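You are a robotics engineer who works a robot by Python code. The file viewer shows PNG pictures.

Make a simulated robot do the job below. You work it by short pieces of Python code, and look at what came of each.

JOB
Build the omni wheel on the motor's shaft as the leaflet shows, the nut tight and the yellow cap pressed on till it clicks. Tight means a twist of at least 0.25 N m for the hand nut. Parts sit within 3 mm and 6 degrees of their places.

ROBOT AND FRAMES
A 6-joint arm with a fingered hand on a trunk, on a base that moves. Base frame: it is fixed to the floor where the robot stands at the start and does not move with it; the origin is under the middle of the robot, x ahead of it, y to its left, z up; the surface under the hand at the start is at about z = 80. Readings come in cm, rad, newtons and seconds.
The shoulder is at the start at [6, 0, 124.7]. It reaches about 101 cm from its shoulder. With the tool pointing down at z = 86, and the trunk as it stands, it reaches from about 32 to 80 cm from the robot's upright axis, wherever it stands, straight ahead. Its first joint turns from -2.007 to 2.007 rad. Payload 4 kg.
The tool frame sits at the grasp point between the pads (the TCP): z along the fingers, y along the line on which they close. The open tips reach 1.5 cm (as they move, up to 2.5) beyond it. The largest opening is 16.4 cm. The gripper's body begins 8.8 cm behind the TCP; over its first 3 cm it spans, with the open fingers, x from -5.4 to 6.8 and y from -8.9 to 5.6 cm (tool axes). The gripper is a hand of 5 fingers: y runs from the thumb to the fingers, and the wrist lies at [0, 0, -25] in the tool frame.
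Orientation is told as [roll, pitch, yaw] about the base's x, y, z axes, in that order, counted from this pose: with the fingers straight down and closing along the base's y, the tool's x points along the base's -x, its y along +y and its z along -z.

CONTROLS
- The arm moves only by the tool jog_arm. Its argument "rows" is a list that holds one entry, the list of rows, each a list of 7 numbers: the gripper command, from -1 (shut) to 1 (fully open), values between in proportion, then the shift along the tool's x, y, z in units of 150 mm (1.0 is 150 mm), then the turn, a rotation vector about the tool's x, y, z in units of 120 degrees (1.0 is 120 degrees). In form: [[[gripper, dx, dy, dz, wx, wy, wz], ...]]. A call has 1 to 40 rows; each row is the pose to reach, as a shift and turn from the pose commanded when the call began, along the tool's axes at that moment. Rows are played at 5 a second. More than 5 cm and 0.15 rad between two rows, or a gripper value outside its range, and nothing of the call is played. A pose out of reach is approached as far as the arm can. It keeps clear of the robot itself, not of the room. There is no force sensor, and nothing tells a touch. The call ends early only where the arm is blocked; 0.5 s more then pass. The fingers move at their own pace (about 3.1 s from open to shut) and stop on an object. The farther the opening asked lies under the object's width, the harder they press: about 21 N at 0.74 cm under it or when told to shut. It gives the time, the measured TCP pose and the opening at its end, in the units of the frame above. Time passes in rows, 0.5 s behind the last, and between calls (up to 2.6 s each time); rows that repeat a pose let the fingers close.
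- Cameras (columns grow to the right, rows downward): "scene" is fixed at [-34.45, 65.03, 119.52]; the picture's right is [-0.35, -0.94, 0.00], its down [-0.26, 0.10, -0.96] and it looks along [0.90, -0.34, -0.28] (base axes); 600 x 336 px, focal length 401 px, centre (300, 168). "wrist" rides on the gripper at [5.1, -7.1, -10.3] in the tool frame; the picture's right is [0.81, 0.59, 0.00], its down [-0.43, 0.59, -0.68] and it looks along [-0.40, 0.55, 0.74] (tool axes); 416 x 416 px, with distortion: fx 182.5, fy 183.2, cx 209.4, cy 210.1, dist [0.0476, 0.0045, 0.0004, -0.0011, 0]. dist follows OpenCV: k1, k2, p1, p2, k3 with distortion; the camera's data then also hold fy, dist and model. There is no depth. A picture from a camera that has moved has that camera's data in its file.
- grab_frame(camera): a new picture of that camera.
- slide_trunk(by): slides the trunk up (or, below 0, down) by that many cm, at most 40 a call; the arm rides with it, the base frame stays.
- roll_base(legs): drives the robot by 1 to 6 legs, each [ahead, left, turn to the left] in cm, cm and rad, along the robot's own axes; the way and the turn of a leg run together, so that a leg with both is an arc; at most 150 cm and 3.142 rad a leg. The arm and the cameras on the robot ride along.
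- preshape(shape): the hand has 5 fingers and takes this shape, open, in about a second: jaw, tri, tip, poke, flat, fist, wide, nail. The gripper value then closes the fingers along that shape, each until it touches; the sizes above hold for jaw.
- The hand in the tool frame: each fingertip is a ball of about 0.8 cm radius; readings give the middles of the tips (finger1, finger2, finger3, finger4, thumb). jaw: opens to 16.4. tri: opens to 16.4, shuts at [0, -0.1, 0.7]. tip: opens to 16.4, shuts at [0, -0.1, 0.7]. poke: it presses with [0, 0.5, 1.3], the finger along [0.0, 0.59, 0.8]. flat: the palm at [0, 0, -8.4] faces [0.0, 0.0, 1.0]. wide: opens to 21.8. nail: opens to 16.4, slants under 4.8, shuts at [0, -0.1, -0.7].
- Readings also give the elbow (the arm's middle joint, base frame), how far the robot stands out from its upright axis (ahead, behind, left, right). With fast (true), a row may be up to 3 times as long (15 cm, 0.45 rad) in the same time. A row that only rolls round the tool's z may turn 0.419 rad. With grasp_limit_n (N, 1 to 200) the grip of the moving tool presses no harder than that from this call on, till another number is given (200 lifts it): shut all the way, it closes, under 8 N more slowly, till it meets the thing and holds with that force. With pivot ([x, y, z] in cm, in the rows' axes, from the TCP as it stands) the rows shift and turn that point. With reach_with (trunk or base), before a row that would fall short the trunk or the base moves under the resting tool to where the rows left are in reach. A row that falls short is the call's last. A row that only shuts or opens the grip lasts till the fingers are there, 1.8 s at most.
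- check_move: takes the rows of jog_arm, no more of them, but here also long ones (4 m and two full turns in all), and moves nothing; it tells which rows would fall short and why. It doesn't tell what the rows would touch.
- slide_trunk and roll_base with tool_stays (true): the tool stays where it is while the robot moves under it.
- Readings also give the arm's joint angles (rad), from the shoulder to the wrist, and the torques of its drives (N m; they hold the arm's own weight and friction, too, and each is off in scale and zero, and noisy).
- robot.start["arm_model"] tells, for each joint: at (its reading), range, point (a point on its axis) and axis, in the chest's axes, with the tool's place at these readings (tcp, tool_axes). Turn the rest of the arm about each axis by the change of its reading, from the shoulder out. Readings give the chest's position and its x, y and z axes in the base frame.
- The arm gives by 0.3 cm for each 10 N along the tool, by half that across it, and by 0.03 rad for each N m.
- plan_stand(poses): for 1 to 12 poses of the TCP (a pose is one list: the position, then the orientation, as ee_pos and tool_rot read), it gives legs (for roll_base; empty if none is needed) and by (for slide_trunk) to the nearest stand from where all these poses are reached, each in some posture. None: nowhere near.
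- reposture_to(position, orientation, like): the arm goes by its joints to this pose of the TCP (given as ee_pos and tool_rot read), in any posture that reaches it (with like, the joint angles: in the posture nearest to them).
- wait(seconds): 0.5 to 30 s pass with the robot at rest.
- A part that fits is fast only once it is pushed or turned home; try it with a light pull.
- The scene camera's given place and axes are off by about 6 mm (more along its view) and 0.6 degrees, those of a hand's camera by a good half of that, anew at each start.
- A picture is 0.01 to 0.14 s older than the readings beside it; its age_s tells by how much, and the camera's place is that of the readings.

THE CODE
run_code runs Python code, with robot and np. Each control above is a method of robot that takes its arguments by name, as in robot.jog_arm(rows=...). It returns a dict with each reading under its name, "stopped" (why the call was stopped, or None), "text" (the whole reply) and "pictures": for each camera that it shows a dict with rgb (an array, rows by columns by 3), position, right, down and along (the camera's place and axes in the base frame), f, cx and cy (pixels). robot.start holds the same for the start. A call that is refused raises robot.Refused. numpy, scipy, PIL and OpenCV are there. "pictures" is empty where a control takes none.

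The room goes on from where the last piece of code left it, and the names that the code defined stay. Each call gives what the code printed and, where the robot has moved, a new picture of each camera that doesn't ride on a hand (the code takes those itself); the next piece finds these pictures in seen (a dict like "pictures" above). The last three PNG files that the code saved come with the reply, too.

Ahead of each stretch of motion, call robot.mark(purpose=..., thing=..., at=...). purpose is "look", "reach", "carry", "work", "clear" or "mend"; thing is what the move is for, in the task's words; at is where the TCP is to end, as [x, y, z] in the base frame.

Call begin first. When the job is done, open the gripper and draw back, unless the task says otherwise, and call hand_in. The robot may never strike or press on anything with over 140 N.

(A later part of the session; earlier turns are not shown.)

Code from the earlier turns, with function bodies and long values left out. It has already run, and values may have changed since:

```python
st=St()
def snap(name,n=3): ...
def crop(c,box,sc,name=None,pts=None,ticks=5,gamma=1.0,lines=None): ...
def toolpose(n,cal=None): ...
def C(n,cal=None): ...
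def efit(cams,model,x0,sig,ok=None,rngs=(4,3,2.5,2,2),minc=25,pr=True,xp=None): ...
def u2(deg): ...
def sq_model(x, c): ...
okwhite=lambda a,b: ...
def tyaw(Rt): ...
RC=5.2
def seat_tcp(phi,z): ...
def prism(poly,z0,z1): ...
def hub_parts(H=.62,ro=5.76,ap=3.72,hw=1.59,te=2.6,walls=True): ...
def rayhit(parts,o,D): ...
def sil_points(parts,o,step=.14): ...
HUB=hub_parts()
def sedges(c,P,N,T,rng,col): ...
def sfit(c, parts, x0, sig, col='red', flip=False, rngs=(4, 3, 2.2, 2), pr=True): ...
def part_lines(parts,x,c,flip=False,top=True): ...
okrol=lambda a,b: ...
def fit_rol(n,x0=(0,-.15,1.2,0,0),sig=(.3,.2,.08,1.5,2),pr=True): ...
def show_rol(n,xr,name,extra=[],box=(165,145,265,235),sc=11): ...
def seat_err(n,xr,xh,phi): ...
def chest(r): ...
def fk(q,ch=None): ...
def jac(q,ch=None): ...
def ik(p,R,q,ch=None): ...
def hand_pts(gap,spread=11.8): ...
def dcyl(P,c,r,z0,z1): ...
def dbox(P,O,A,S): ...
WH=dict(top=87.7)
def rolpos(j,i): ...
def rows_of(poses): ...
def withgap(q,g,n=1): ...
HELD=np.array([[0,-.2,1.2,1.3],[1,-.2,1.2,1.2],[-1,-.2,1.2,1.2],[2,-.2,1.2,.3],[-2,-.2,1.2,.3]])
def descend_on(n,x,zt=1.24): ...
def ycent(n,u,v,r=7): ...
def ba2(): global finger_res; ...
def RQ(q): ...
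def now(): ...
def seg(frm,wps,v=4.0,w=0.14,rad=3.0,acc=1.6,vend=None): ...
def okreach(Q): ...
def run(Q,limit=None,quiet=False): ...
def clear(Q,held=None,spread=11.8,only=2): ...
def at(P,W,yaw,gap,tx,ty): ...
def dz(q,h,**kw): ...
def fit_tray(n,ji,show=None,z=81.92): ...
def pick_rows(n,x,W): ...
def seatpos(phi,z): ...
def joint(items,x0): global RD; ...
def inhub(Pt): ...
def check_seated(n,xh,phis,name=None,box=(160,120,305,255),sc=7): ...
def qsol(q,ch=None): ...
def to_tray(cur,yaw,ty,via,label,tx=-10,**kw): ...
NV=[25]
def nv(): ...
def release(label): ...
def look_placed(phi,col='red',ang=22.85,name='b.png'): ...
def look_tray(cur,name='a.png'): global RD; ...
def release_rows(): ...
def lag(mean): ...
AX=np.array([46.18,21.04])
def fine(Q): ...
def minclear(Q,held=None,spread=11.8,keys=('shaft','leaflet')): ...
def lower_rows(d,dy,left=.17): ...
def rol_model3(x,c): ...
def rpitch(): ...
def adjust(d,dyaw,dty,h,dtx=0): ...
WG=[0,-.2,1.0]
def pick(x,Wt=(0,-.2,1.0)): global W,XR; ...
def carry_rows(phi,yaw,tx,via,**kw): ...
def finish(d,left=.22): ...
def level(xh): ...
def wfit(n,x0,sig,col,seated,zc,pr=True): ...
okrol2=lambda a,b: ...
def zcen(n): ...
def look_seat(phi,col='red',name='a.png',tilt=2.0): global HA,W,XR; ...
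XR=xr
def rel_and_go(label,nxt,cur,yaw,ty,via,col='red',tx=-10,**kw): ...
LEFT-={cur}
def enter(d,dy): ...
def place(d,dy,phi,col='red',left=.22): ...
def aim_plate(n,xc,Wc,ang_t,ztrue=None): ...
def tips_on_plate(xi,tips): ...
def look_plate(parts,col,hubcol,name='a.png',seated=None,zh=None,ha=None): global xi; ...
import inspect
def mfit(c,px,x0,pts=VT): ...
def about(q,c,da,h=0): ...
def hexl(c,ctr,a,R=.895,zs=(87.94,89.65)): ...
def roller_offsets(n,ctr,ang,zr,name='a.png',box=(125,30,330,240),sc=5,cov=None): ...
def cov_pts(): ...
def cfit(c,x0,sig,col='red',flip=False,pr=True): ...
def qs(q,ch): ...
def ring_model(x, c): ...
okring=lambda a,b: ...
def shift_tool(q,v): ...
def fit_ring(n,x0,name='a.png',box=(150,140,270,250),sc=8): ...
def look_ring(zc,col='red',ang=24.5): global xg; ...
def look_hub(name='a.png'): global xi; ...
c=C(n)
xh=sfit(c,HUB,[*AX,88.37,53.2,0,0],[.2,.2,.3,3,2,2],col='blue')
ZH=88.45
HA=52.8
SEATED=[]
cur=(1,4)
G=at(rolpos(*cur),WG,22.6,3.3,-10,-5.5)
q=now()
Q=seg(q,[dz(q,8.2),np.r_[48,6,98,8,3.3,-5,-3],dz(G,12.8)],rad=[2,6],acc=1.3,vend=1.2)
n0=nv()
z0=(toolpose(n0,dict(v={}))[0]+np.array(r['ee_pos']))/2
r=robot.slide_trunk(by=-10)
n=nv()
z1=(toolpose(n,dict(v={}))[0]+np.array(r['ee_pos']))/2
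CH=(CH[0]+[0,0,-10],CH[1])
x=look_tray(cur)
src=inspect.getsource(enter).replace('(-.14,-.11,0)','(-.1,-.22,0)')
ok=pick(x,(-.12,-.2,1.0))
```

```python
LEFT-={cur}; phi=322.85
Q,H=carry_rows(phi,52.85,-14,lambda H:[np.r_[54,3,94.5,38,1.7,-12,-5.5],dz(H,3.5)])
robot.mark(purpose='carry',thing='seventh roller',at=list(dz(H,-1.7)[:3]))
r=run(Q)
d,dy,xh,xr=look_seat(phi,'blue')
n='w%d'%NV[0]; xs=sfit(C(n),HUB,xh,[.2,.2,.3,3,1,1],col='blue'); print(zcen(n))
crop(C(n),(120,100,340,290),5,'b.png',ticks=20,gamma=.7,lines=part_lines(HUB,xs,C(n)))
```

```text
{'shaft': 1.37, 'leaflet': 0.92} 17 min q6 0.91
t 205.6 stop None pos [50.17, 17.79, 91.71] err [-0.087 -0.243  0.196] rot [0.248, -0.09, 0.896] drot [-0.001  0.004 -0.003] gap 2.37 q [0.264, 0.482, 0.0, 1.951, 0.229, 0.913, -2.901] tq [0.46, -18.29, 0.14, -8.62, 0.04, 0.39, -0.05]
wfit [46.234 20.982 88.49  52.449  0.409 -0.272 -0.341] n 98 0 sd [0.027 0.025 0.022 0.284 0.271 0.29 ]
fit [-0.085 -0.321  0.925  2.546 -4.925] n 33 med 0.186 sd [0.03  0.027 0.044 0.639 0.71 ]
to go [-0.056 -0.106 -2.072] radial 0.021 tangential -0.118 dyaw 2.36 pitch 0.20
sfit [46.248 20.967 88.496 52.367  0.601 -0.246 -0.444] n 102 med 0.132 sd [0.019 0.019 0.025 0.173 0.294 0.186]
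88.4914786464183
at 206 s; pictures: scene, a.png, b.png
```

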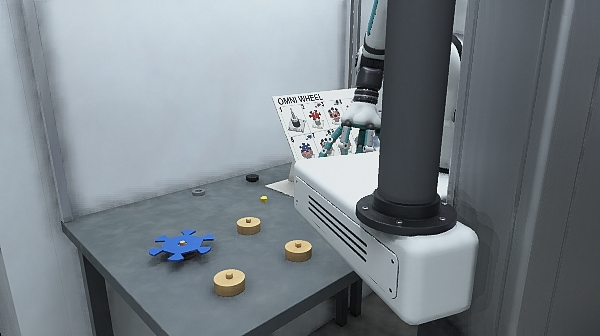

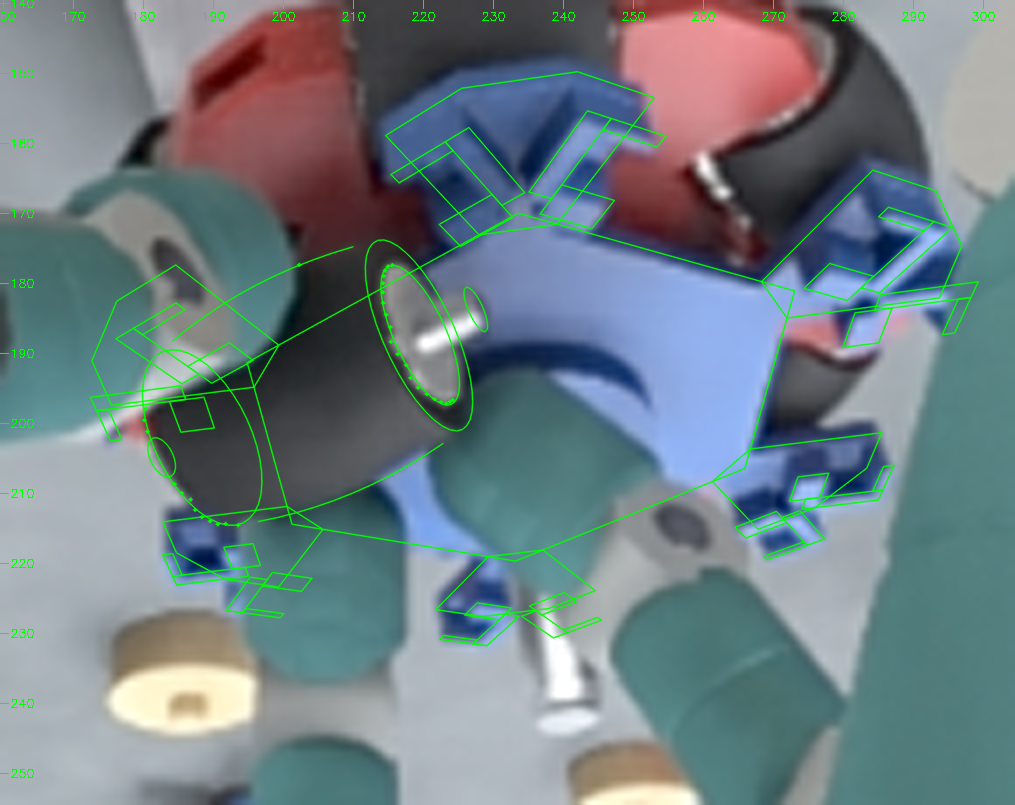

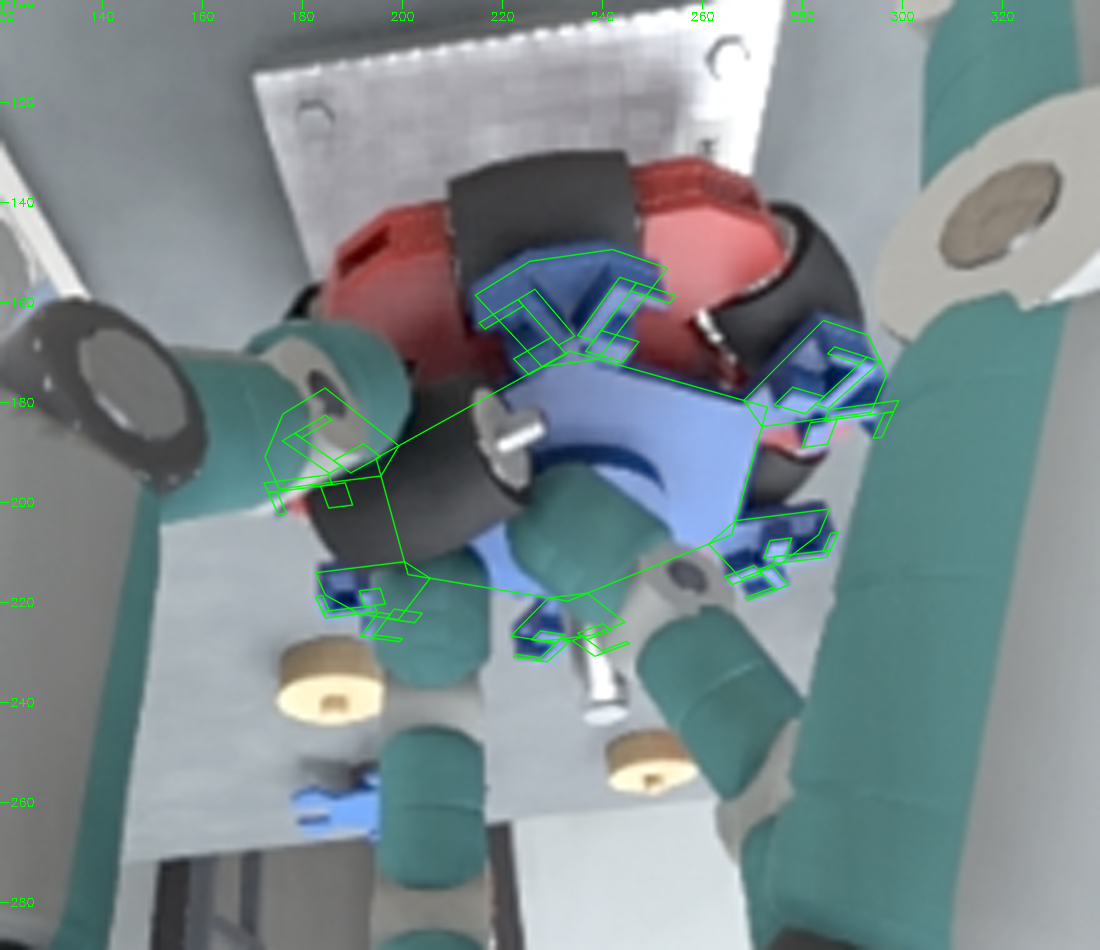

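```python
qf=adjust(d,dy,0,d[2]); mc=minclear(np.array([now(),qf]),HELD,9.6); mo=minclear(np.array([dz(qf,0,gap=3.3),dz(qf,.1,gap=3.3)]),None,11.8); print(mc,mo,st.r['fingertips'])
assert mc['leaflet']>.3 and mo['leaflet']>.2
d,dy,xh,xr=place(d,dy,phi,'blue')
```

```text
{'shaft': 1.24, 'leaflet': 3.14} {'shaft': 1.07, 'leaflet': 1.78} [[8.86, -2.9, 0.56], [1.28, 1.64, 0.64], [-1.1, 1.53, 0.7], [-8.87, -2.9, 0.53], [0.0, -2.04, 0.59]]
t 206.7 stop None pos [49.96, 17.75, 90.8] err [-0.271 -0.193  0.258] rot [0.247, -0.09, 0.924] drot [-0.002  0.003 -0.004] gap 2.44 q [0.264, 0.504, 0.0, 1.948, 0.222, 0.899, -2.929] tq [0.48, -18.49, 0.23, -8.58, 0.08, 0.25, -0.04]
wfit [46.042 20.997 88.542 52.837  0.603 -0.361 -0.18 ] n 73 0 sd [0.02  0.026 0.026 0.225 0.198 0.334]
fit [-0.084 -0.314  0.925  3.092 -4.726] n 24 med 0.056 sd [0.029 0.027 0.044 0.707 0.866]
to go [ 0.089  0.106 -1.1  ] radial 0.007 tangential 0.138 dyaw 1.50 pitch 0.19
t 207.7 stop None pos [50.15, 17.95, 89.85] err [-0.126 -0.046  0.188] rot [0.247, -0.09, 0.924] drot [-0.002  0.003 -0.004] gap 2.45 q [0.262, 0.524, 0.0, 1.946, 0.225, 0.881, -2.93] tq [-0.13, -17.8, 0.23, -8.23, 0.11, 0.37, -0.03]
wfit [46.126 21.042 88.535 52.293  2.119  1.233 -0.158] n 79 0 sd [0.02  0.035 0.021 0.163 0.236 0.251]
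fit [-0.082 -0.321  0.9    2.729 -5.153] n 25 med 0.155 sd [0.034 0.038 0.048 0.775 0.905]
to go [-0.037  0.002 -0.304] radial -0.031 tangential -0.021 dyaw 0.62 pitch 0.54
at 208 s; pictures: scene, b.png, a.png
```

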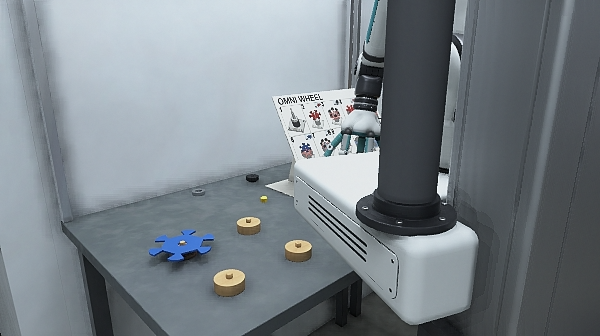

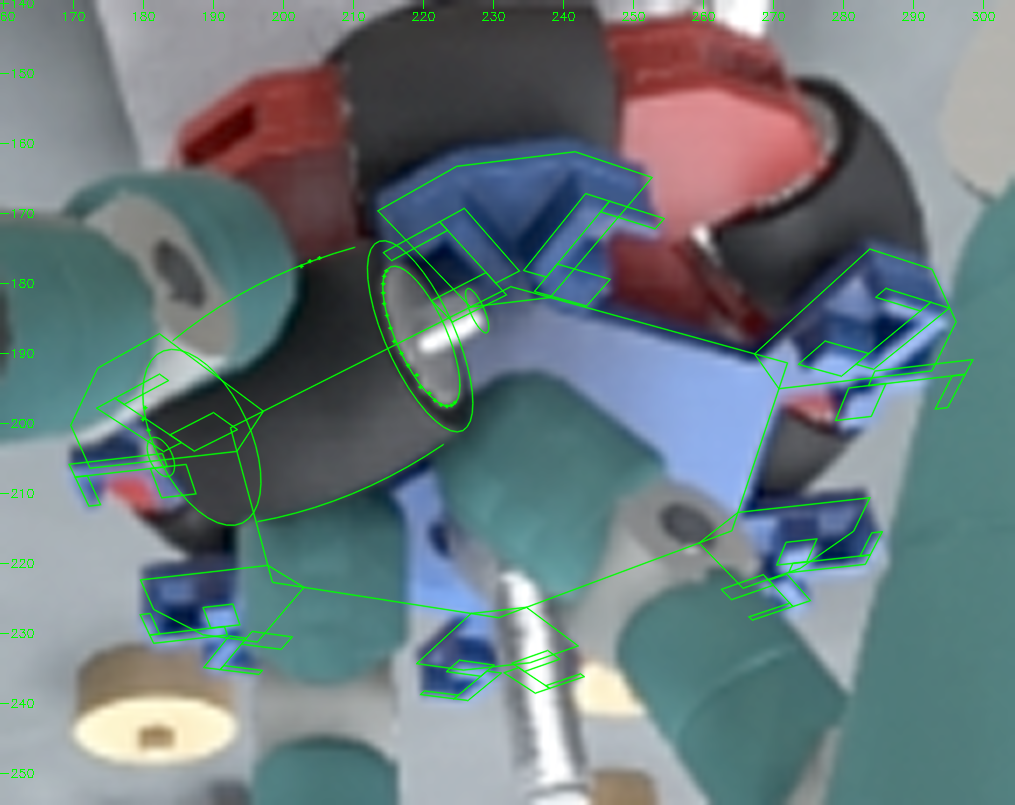

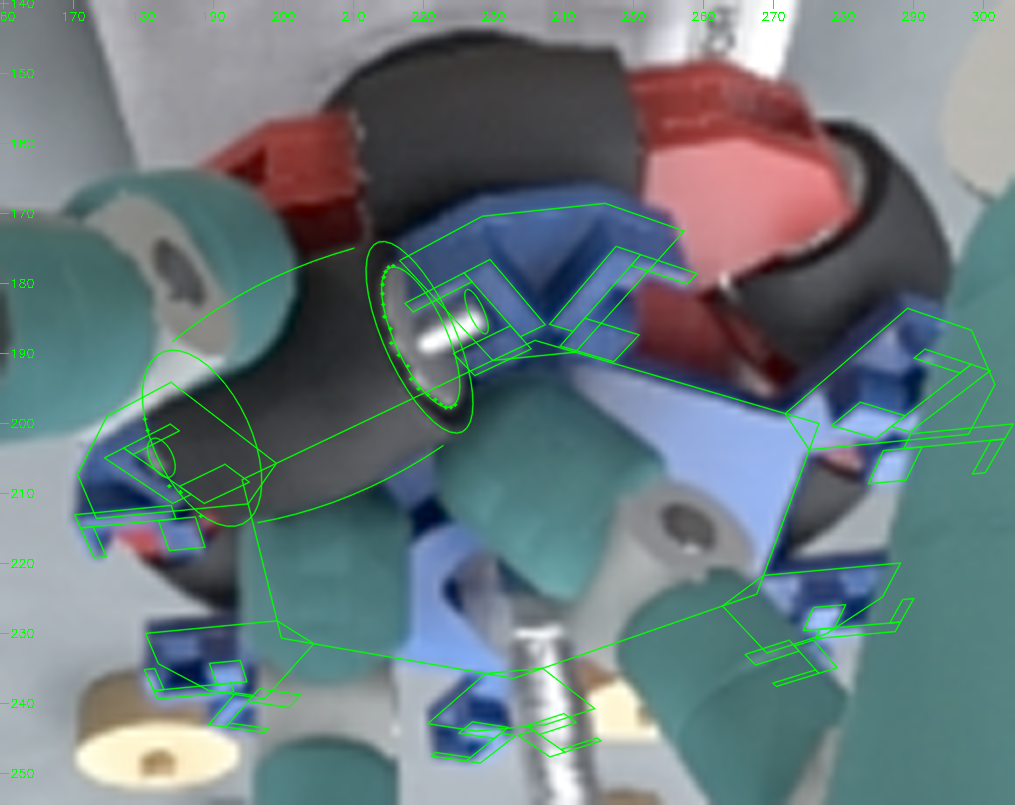

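```python
def release_rows():
    q=now(); return np.array([dz(q,.03,gap=3.3),dz(q,.35,gap=3.3)])
def rel(label,col='blue'):
    q=now(); robot.mark(purpose='clear',thing=label,at=list(dz(q,5)[:3]))
    run(release_rows(),quiet=True); SEATED.append(phi)
    n=nv(); snap(n); xh=wfit(n,[*AX,ZH,HA,0,0],[.1,.1,.03,2,2,2],col,SEATED[:-1],zcen(n)); check_seated(n,xh,[phi],'b.png',box=(160,140,305,255),sc=6); return xh
def go(nxt,cur,yaw,ty,via,tx=-10,**kw):
    Q,G=to_tray(cur,yaw,ty,via(now()),nxt,tx,**kw)
    mc=minclear(Q); print(mc,len(Q),'min q6 %.2f'%min(qs(a,CH)[4] for a in Q)); assert mc['shaft']>.6 and mc['leaflet']>.3
    robot.mark(purpose='reach',thing=nxt,at=list(G[:3])); run(Q)
    return look_tray(cur)
xh=rel('seventh roller')
```

```text
wfit [46.121 20.957 88.475 52.578  0.254 -0.059 -0.248] n 108 0 sd [0.017 0.022 0.018 0.138 0.199 0.221]
seat 323: radial 0.04 tang 0.04 up 0.09 yaw -0.2 pitch -0.6 n 44
at 209 s; pictures: scene, b.png
```

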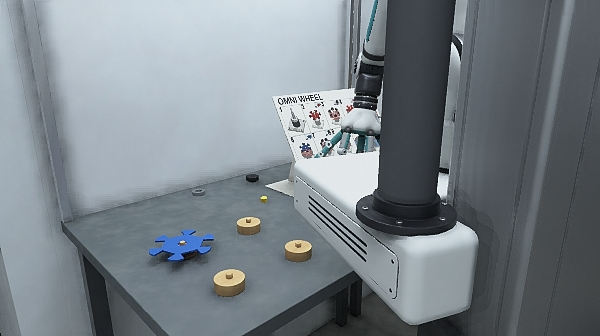

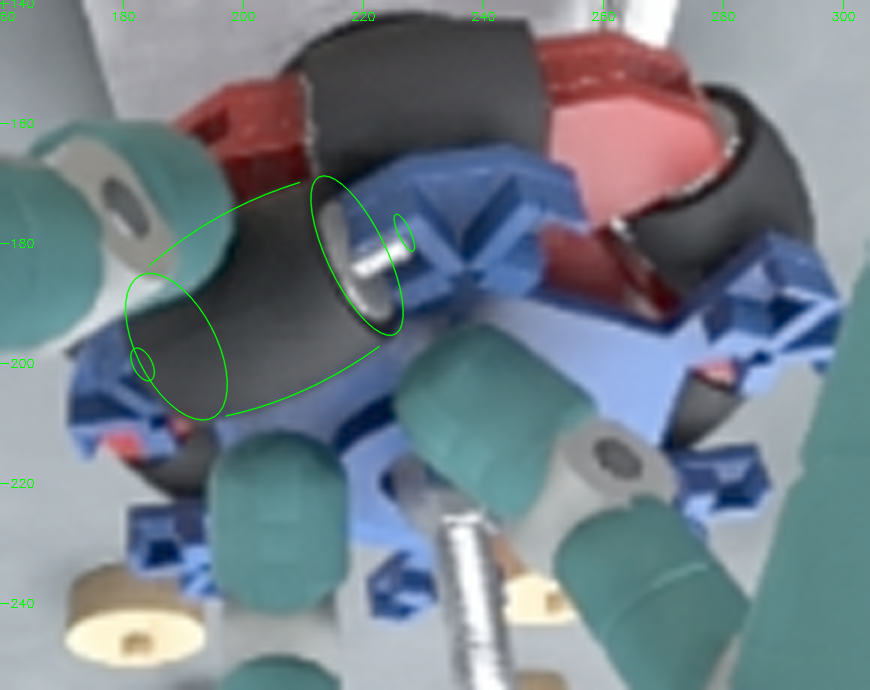

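```python
cur=(0,4)
x=go('eighth roller',cur,22.6,0,lambda q:[dz(q,4)+[.5,-.6,0,0,0,0,0],np.r_[52,2,94,35,3.3,-11,-2]])
```

```text
shaft [1.3, 1.8, 3.8, 6.8, 10.3, 13.7, 17.1, 20.6, 24.2, 27.3, 28.2, 28.2, 28.2]
wheel [-0.4, 1.4, 2.8, 3.9, 6.6, 9.6, 12.8, 16.0, 19.2, 22.0, 22.7, 22.7, 22.7]
rows [9.3, 10.5, 11.3, 9.9, 9.0, 8.7, 8.3, 7.2, 6.1, 4.7, 2.7, 1.2, 0.8]
{'shaft': 1.29, 'leaflet': 2.34} 13 min q6 0.90
t 212.8 stop None pos [52.67, -12.73, 85.89] err [-0.212 -0.034  0.21 ] rot [0.177, 0.004, 0.398] drot [0.001 0.005 0.004] gap 3.5 q [0.714, 0.908, 0.0, 1.354, 0.087, 1.042, -2.73] tq [0.19, -24.86, 0.13, -9.76, -0.07, 0.19, 0.02]
fit [ 52.665 -12.84   81.86   22.226   0.   ] n 50 med 0.127 sd [0.009 0.007 0.002 0.377 0.01 ]
vs nominal [-0.126  0.078 -0.   ] in tool [-0.102 -0.848  3.942]
at 213 s; pictures: scene, a.png
```

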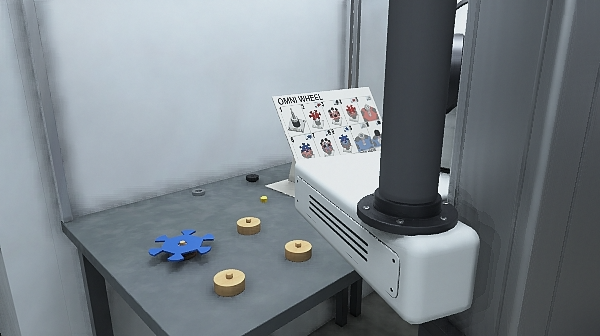

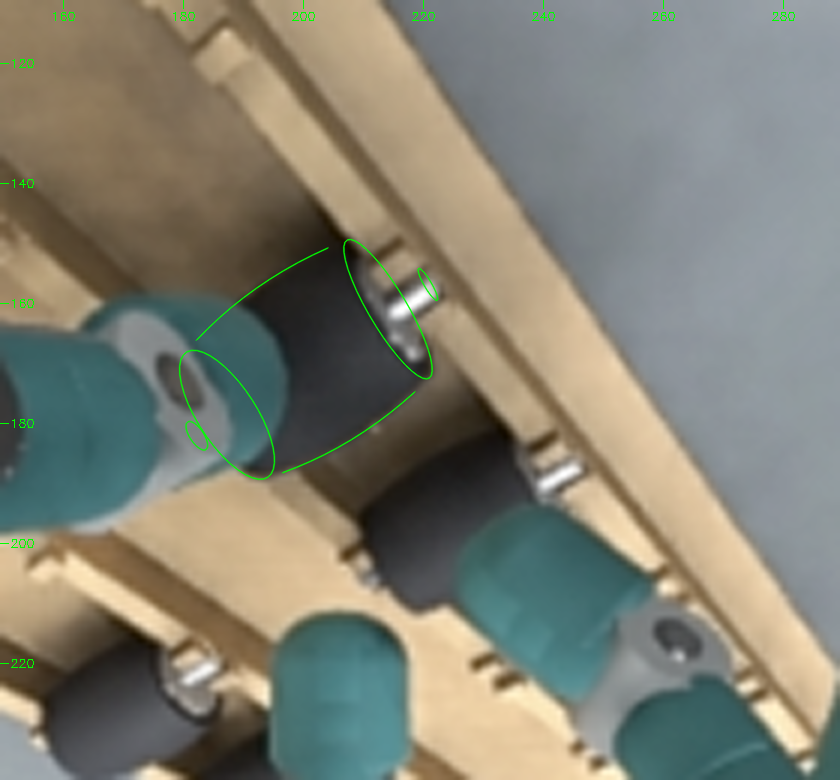

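```python
ok=pick(x,(-.1,-.2,1.0)); print(ok,XR); show_rol('w%d'%NV[0],np.r_[XR],'c.png')
assert ok
LEFT-={cur}; phi=202.85
Q,H=carry_rows(phi,-67.15,-13,lambda H:[np.r_[43.5,7,94.5,-40,1.7,-11,0],dz(H,3.5)+[-.3,-.6,0,0,0,0,0]])
clear(Q,HELD,10.3,only=1.0)
robot.mark(purpose='carry',thing='eighth roller',at=list(dz(H,-1.7)[:3]))
r=run(Q)
d,dy,xh,xr=look_seat(phi,'blue')
```

```text
target [ 52.867 -12.764  82.669  22.266   3.3   -10.      0.   ]
t 215.5 stop None pos [52.79, -12.9, 82.84] err [-0.077 -0.136  0.171] rot [0.174, -0.002, 0.389] drot [ 0.    -0.002  0.   ] gap 2.53 q [0.717, 0.962, 0.0, 1.339, 0.094, 0.997, -2.735] tq [1.2, -24.88, 0.14, -9.4, -0.11, -0.1, 0.03]
fit [ 0.044 -0.34   0.836 -0.414 -0.573] n 33 med 0.079 sd [0.045 0.045 0.068 0.689 0.861]
True [ 0.044 -0.38   0.886 -0.414 -0.573]
{'shaft': 1.17, 'leaflet': 7.59} 19 min q6 0.35
wheel [23.1, 23.1, 22.8, 20.9, 18.5, 15.8, 13.4, 11.1, 9.1, 7.2, 5.4, 3.7, 2.5, 2.2, 1.4, 0.0, -0.8, -1.1, -1.1]
rows [0.5, 1.2, 2.5, 3.0, 3.8, 5.1, 6.3, 7.3, 8.5, 9.6, 10.7, 11.5, 12.7, 14.0, 14.6, 14.0, 13.5, 13.3, 13.3]
table [0.5, 2.0, 4.3, 5.7, 6.6, 7.5, 8.4, 9.2, 10.1, 10.8, 11.4, 11.8, 12.0, 12.0, 11.2, 9.8, 9.0, 8.7, 8.7]
t 220.3 stop None pos [41.53, 19.16, 91.65] err [-0.132 -0.086  0.152] rot [0.224, 0.0, -1.177] drot [-0.001  0.003 -0.005] gap 2.52 q [0.262, 0.115, 0.0, 2.508, 0.389, 0.365, -1.011] tq [0.38, -10.53, 0.13, -7.97, 0.04, -0.02, -0.05]
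wfit [46.136 21.202 88.407 52.709  0.004 -0.208 -0.232] n 95 21 sd [0.034 0.016 0.027 0.286 0.262 0.3  ]
fit [-0.003 -0.331  0.87  -0.506 -0.178] n 34 med 0.116 sd [0.028 0.023 0.044 0.585 0.714]
to go [-0.128 -0.062 -2.087] radial 0.142 tangential 0.008 dyaw -0.63 pitch 0.09
at 220 s; pictures: scene, c.png, a.png
```

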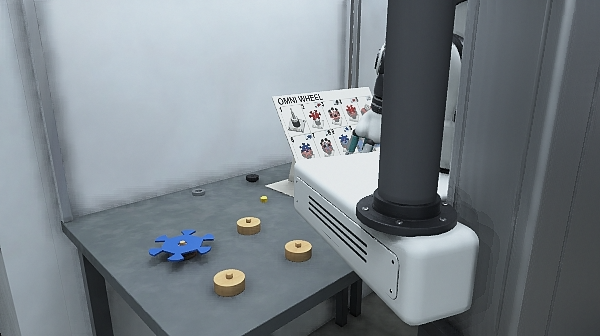

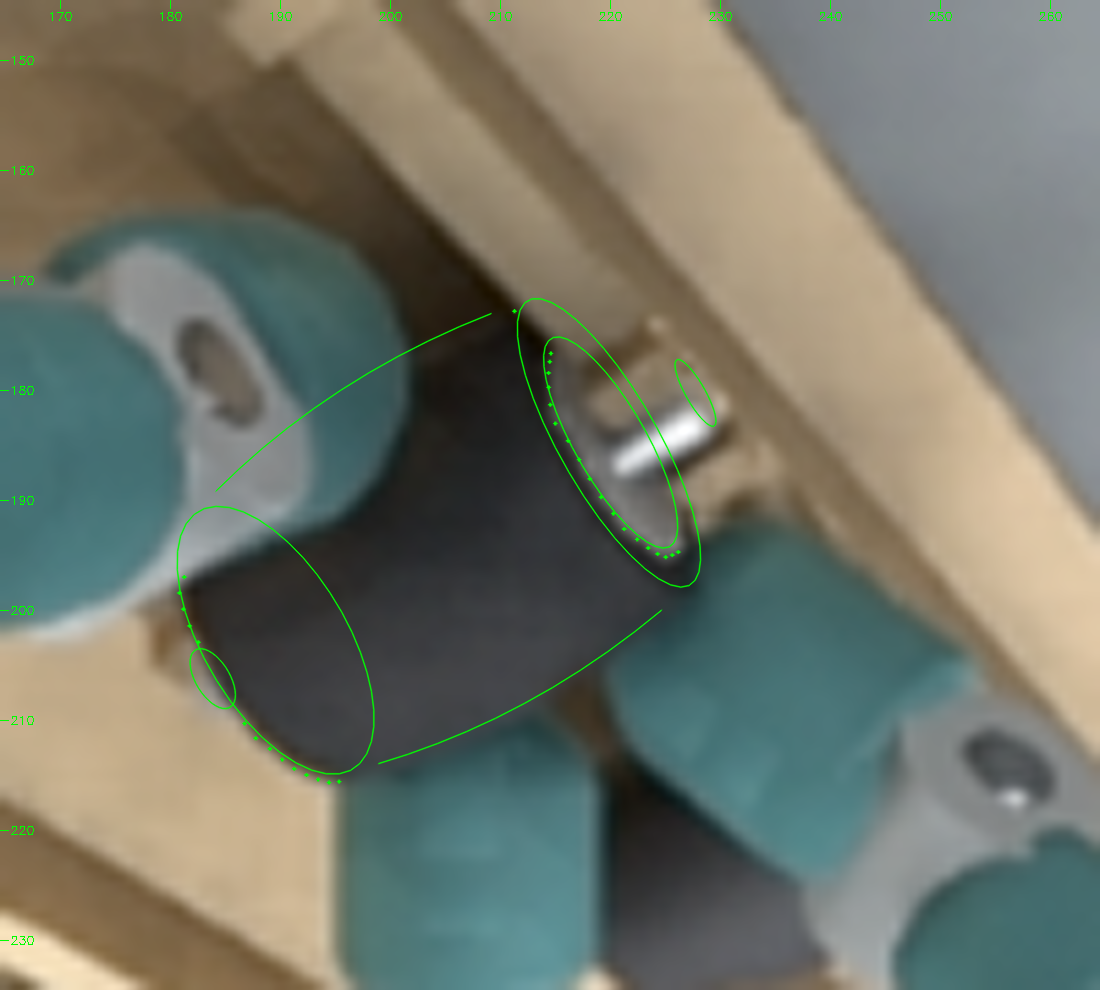

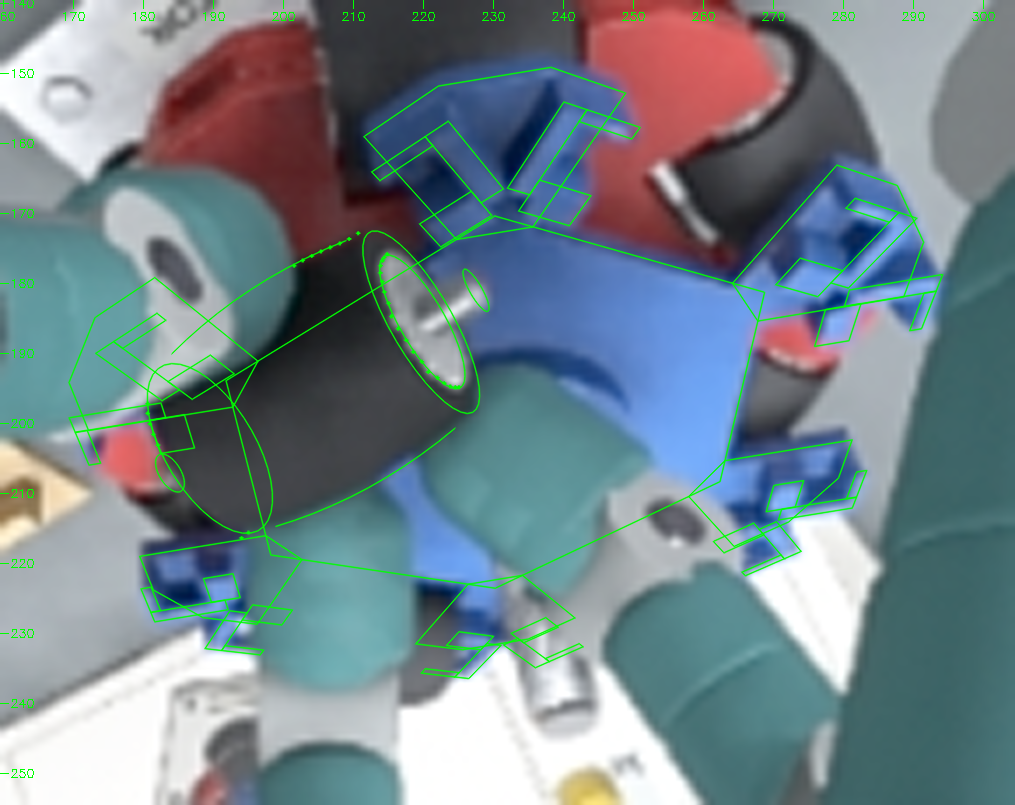

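```python
d,dy,xh,xr=place(d,dy,phi,'blue',left=.27)
```

```text
t 221.8 stop None pos [41.47, 19.18, 90.71] err [-0.089 -0.088  0.198] rot [0.221, 0.001, -1.186] drot [-0.001  0.006 -0.001] gap 2.4 q [0.262, 0.145, 0.0, 2.51, 0.421, 0.333, -1.035] tq [0.44, -10.89, 0.29, -7.43, -0.07, -0.02, -0.03]
wfit [46.107 21.18  88.41  53.052  0.236 -0.198 -0.197] n 75 22 sd [0.028 0.011 0.021 0.25  0.222 0.249]
fit [ 0.029 -0.329  0.87  -1.014 -0.258] n 25 med 0.082 sd [0.03  0.034 0.045 0.711 0.918]
to go [-0.064 -0.065 -1.072] radial 0.085 tangential 0.034 dyaw -0.21 pitch 0.11
t 222.9 stop None pos [41.5, 19.13, 89.92] err [-0.027 -0.106  0.21 ] rot [0.223, 0.0, -1.185] drot [-0.001  0.004 -0.   ] gap 2.48 q [0.262, 0.171, 0.0, 2.512, 0.452, 0.309, -1.07] tq [-0.19, -10.83, 0.11, -7.55, 0.04, -0.1, 0.0]
wfit [46.135 21.163 88.541 52.597  1.579 -2.432  0.017] n 49 22 sd [0.033 0.018 0.023 0.298 0.308 0.289]
fit [-0.012 -0.361  0.883 -0.626 -0.738] n 33 med 0.177 sd [0.03  0.034 0.044 0.589 0.773]
to go [ 0.004  0.024 -0.397] radial -0.013 tangential -0.021 dyaw -0.41 pitch 0.58
at 223 s; pictures: scene, b.png, a.png
```

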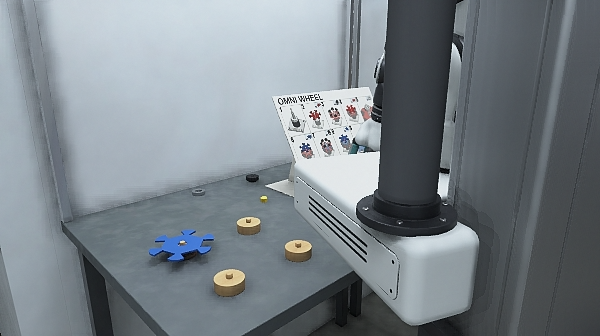

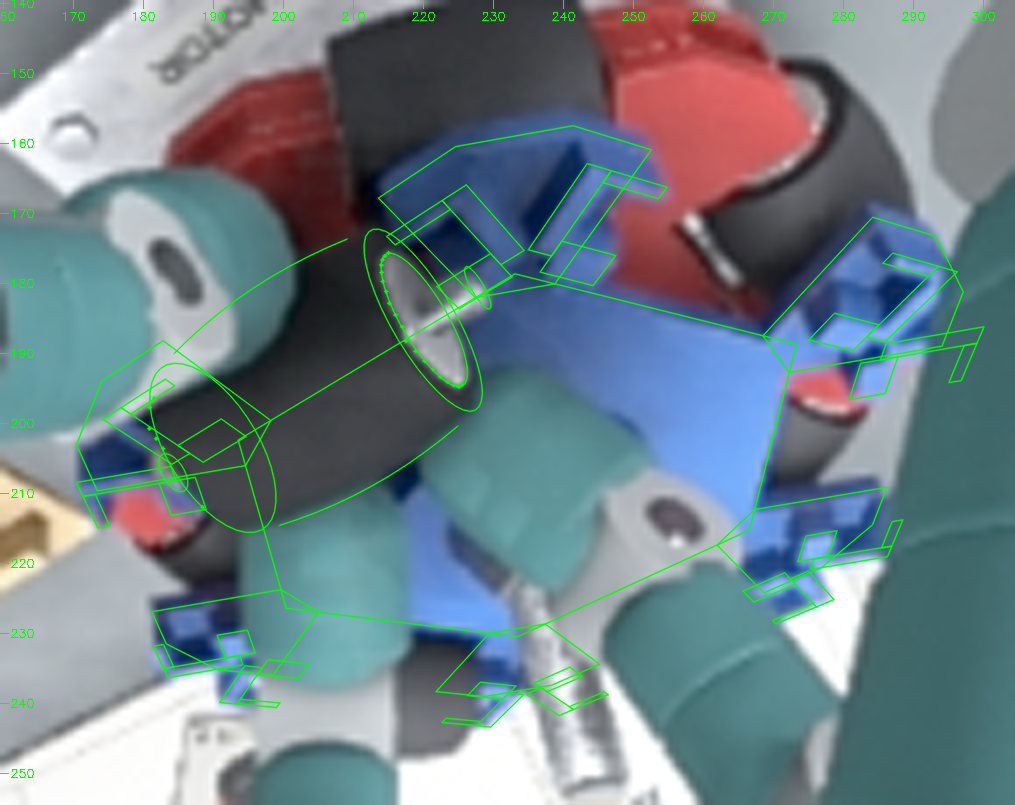

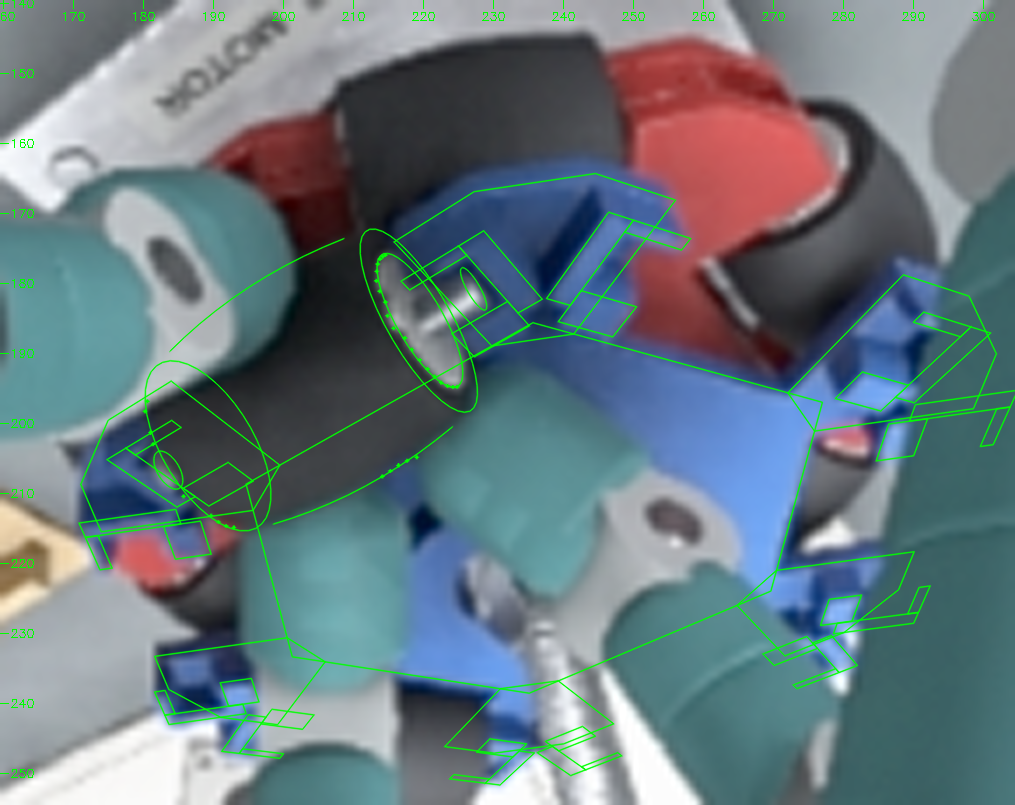

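```python
xh=rel('eighth roller')
```

```text
wfit [46.256 21.001 88.471 52.406  0.031 -0.316 -0.098] n 74 23 sd [0.03  0.013 0.021 0.263 0.242 0.259]
seat 202: radial 0.04 tang 0.06 up 0.13 yaw -0.1 pitch 0.8 n 46
at 225 s; pictures: scene, b.png
```

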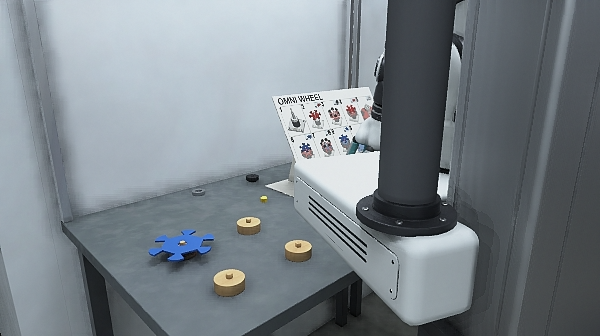

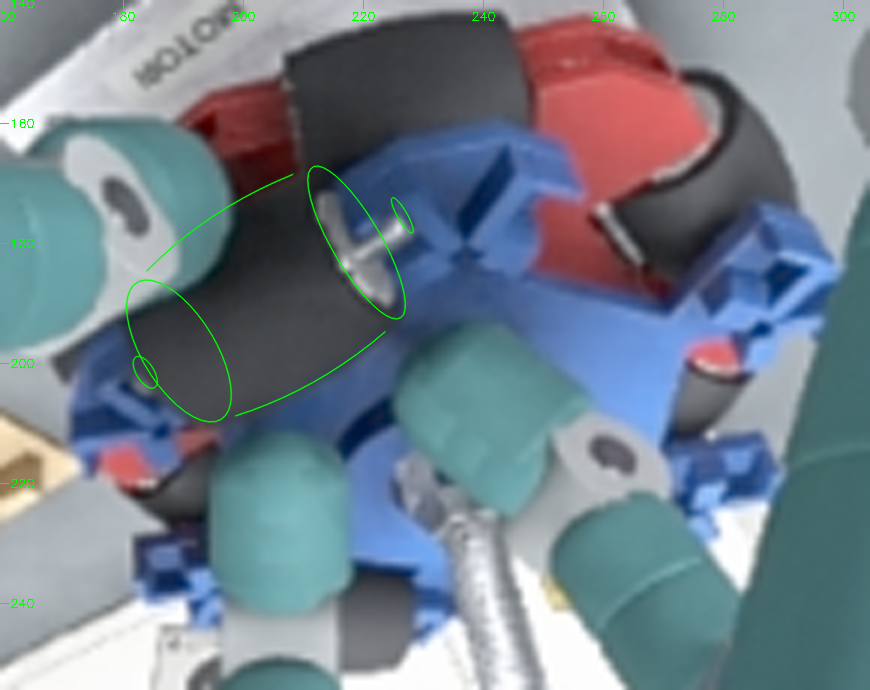

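```python
cur=(1,1)
x=go('ninth roller',cur,-157.4,5.5,lambda q:[dz(q,5)+[-.4,-.3,0,0,0,0,0],np.r_[47.5,7,95.5,-125,3.3,-8,2]])
```

```text
shaft [1.2, 1.5, 1.7, 2.2, 3.4, 4.4, 2.6, 1.9, 2.5, 4.7, 7.6, 9.0, 9.3, 10.0, 9.8, 9.4, 9.3]
wheel [-0.2, 1.1, 3.0, 3.3, 3.5, 3.9, 4.4, 5.0, 4.9, 4.5, 4.7, 6.1, 6.0, 6.3, 6.5, 6.0, 5.7]
rows [13.5, 14.8, 16.4, 16.9, 16.2, 15.0, 14.1, 13.2, 12.2, 11.2, 9.9, 8.5, 7.0, 4.9, 2.7, 1.3, 0.9]
{'shaft': 1.2, 'leaflet': 1.69} 17 min q6 0.33
t 228.5 stop None pos [54.78, 2.83, 85.74] err [-0.114 -0.209  0.065] rot [0.172, 0.091, -2.733] drot [ 0.002  0.005 -0.002] gap 3.25 q [0.405, 0.595, 0.0, 1.955, -0.129, 0.407, 0.881] tq [0.52, -18.82, 0.11, -8.65, -0.03, -0.25, -0.05]
fit [54.67   2.94  81.86  22.495  0.   ] n 63 med 0.105 sd [0.007 0.006 0.002 0.31  0.01 ]
vs nominal [-0.203  0.042 -0.   ] in tool [-0.589 -0.88   3.83 ]
at 228 s; pictures: scene, a.png
```

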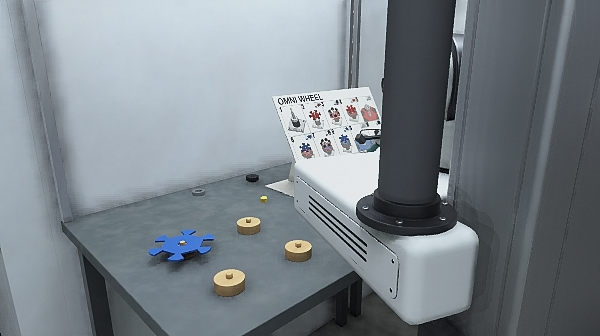

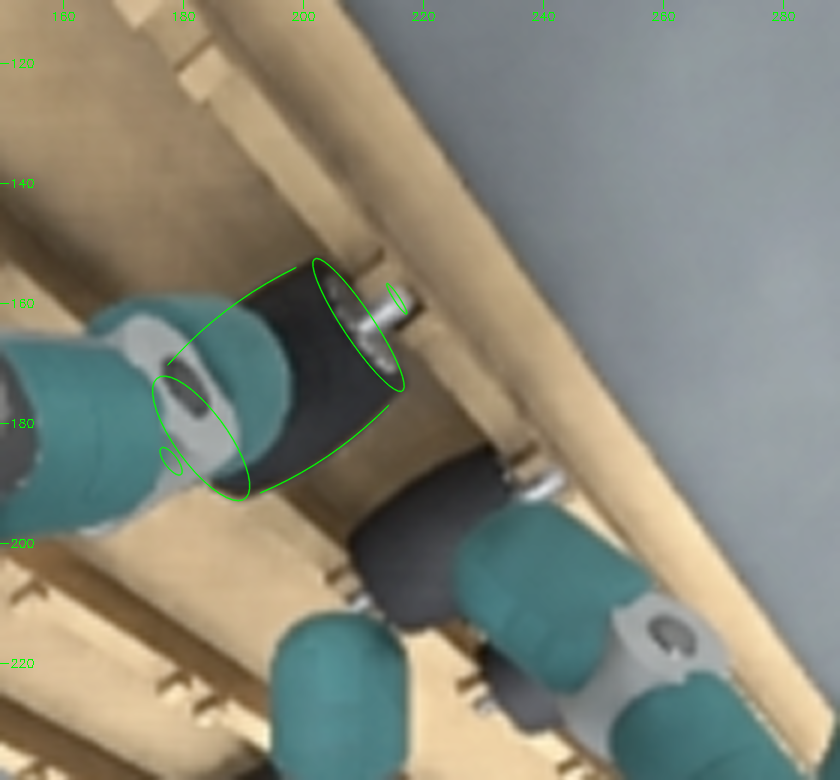

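```python
ok=pick(x,(0,-.2,1.04)); print(ok,XR); show_rol('w%d'%NV[0],np.r_[XR],'c.png')
assert ok
LEFT-={cur}; phi=82.85
Q,H=carry_rows(phi,-187.15,-15,lambda H:[np.r_[48.5,12,97.5,-168,1.7,-11,5.5],dz(H,5.8)+[0,.3,0,0,0,0,0]],rad=[2,6,3])
robot.mark(purpose='carry',thing='ninth roller',at=list(dz(H,-1.7)[:3]))
r=run(Q)
d,dy,xh,xr=look_seat(phi,'blue')
```

```text
target [  54.586    3.059   82.767 -157.47     3.3    -10.       5.5  ]
t 231.1 stop None pos [54.37, 2.89, 83.12] err [-0.216 -0.169  0.353] rot [0.172, 0.09, -2.733] drot [ 0.001  0.005 -0.001] gap 2.32 q [0.408, 0.651, 0.0, 1.953, -0.152, 0.353, 0.901] tq [-0.17, -17.4, 0.13, -7.69, -0.09, -0.32, 0.02]
fit [ 0.151 -0.235  1.075 -0.492  4.419] n 36 med 0.099 sd [0.037 0.041 0.054 0.596 0.988]
True [ 0.151 -0.275  1.125 -0.492  4.419]
{'shaft': 1.66, 'leaflet': 1.13} 17 min q6 0.35
t 235.1 stop None pos [46.56, 26.36, 91.86] err [-0.113 -0.092  0.171] rot [0.265, 0.088, 3.042] drot [-0.002  0.005  0.   ] gap 2.29 q [-0.199, 0.295, 0.0, 2.255, -0.478, 0.641, 2.272] tq [0.43, -14.2, 0.32, -8.47, -0.23, 0.11, -0.05]
wfit [46.241 20.996 88.511 52.935 -0.03  -0.165 -0.041] n 66 82 sd [0.019 0.034 0.023 0.456 0.373 0.34 ]
fit [ 0.137 -0.278  1.12  -1.635  5.269] n 29 med 0.12 sd [0.029 0.023 0.044 0.802 1.015]
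to go [-0.13  -0.001 -2.055] radial -0.017 tangential 0.129 dyaw -1.69 pitch -0.37
at 235 s; pictures: scene, c.png, a.png
```

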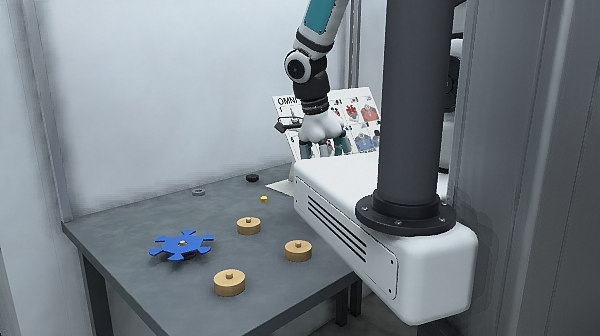

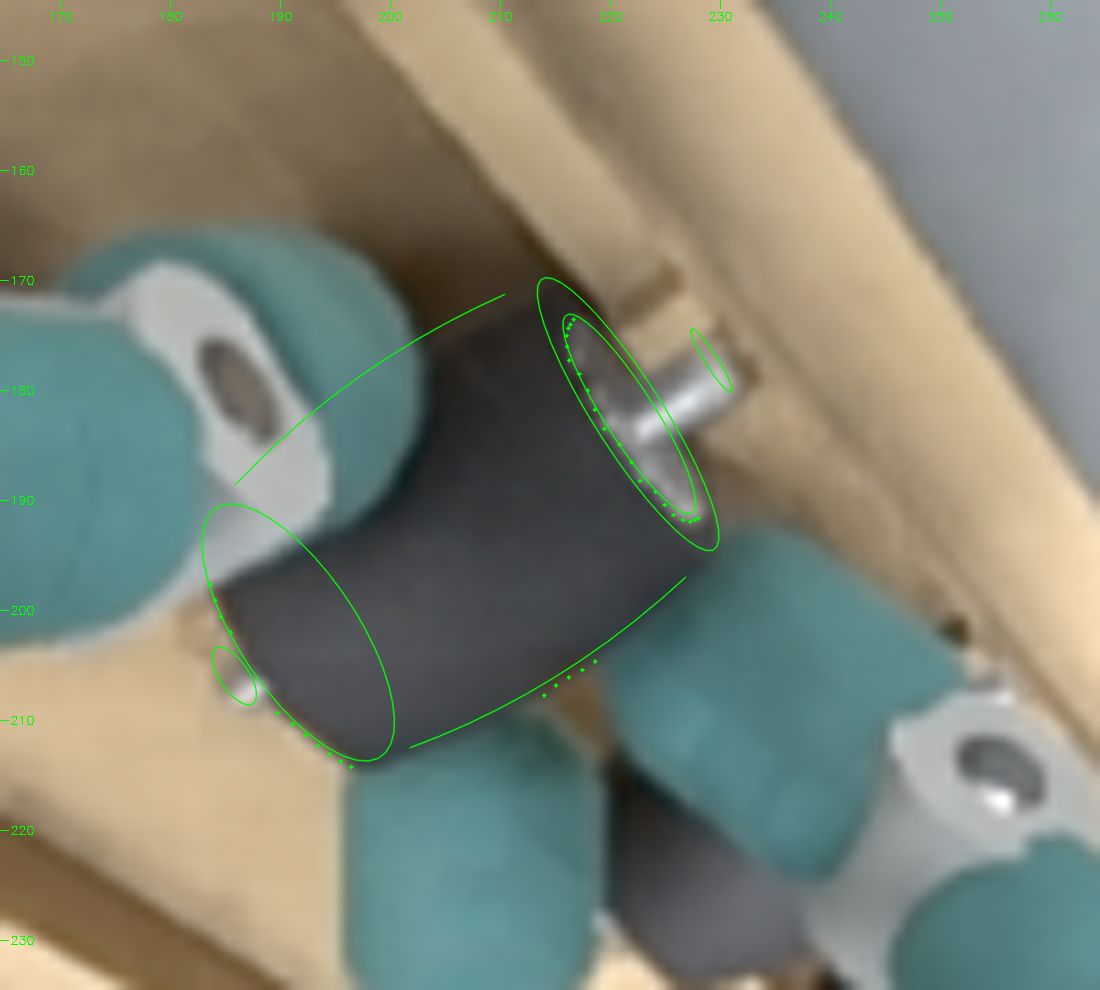

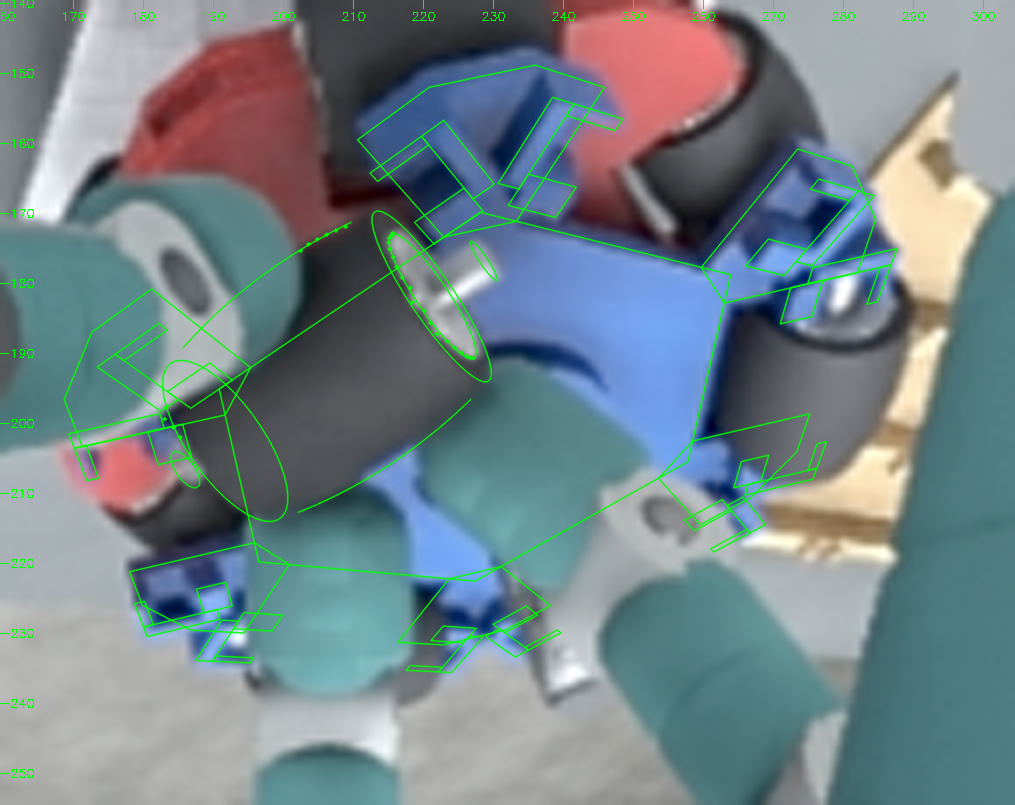

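```python
d,dy,xh,xr=place(d,dy,phi,'blue',left=.25)
```

```text
t 236.4 stop None pos [46.5, 26.38, 90.68] err [-0.104 -0.096 -0.054] rot [0.268, 0.087, 3.016] drot [-0.004  0.006  0.002] gap 2.29 q [-0.202, 0.325, 0.0, 2.251, -0.489, 0.628, 2.316] tq [-0.08, -14.53, 0.14, -7.72, -0.37, 0.13, 0.02]
wfit [46.144 20.971 88.407 52.858  0.458 -0.192 -0.162] n 58 49 sd [0.025 0.041 0.038 0.469 0.448 0.336]
fit [ 0.123 -0.241  1.148 -2.447  5.332] n 29 med 0.077 sd [0.029 0.025 0.044 0.748 0.993]
to go [-0.034 -0.021 -0.858] radial -0.025 tangential 0.031 dyaw -1.01 pitch -0.73
t 237.2 stop None pos [46.39, 26.29, 90.28] err [-0.196 -0.176  0.154] rot [0.268, 0.087, 3.016] drot [-0.004  0.006  0.002] gap 2.29 q [-0.201, 0.339, 0.0, 2.251, -0.499, 0.616, 2.328] tq [-0.07, -15.0, 0.15, -7.55, -0.28, 0.19, -0.02]
wfit [46.131 20.952 88.441 52.829 -0.109  0.1   -0.051] n 45 42 sd [0.03  0.034 0.024 0.345 0.448 0.293]
fit [ 0.139 -0.25   1.153 -2.88   4.303] n 29 med 0.125 sd [0.027 0.033 0.04  0.751 0.934]
to go [ 0.025 -0.031 -0.413] radial -0.027 tangential -0.029 dyaw -1.74 pitch 0.16
at 237 s; pictures: scene, b.png, a.png
```

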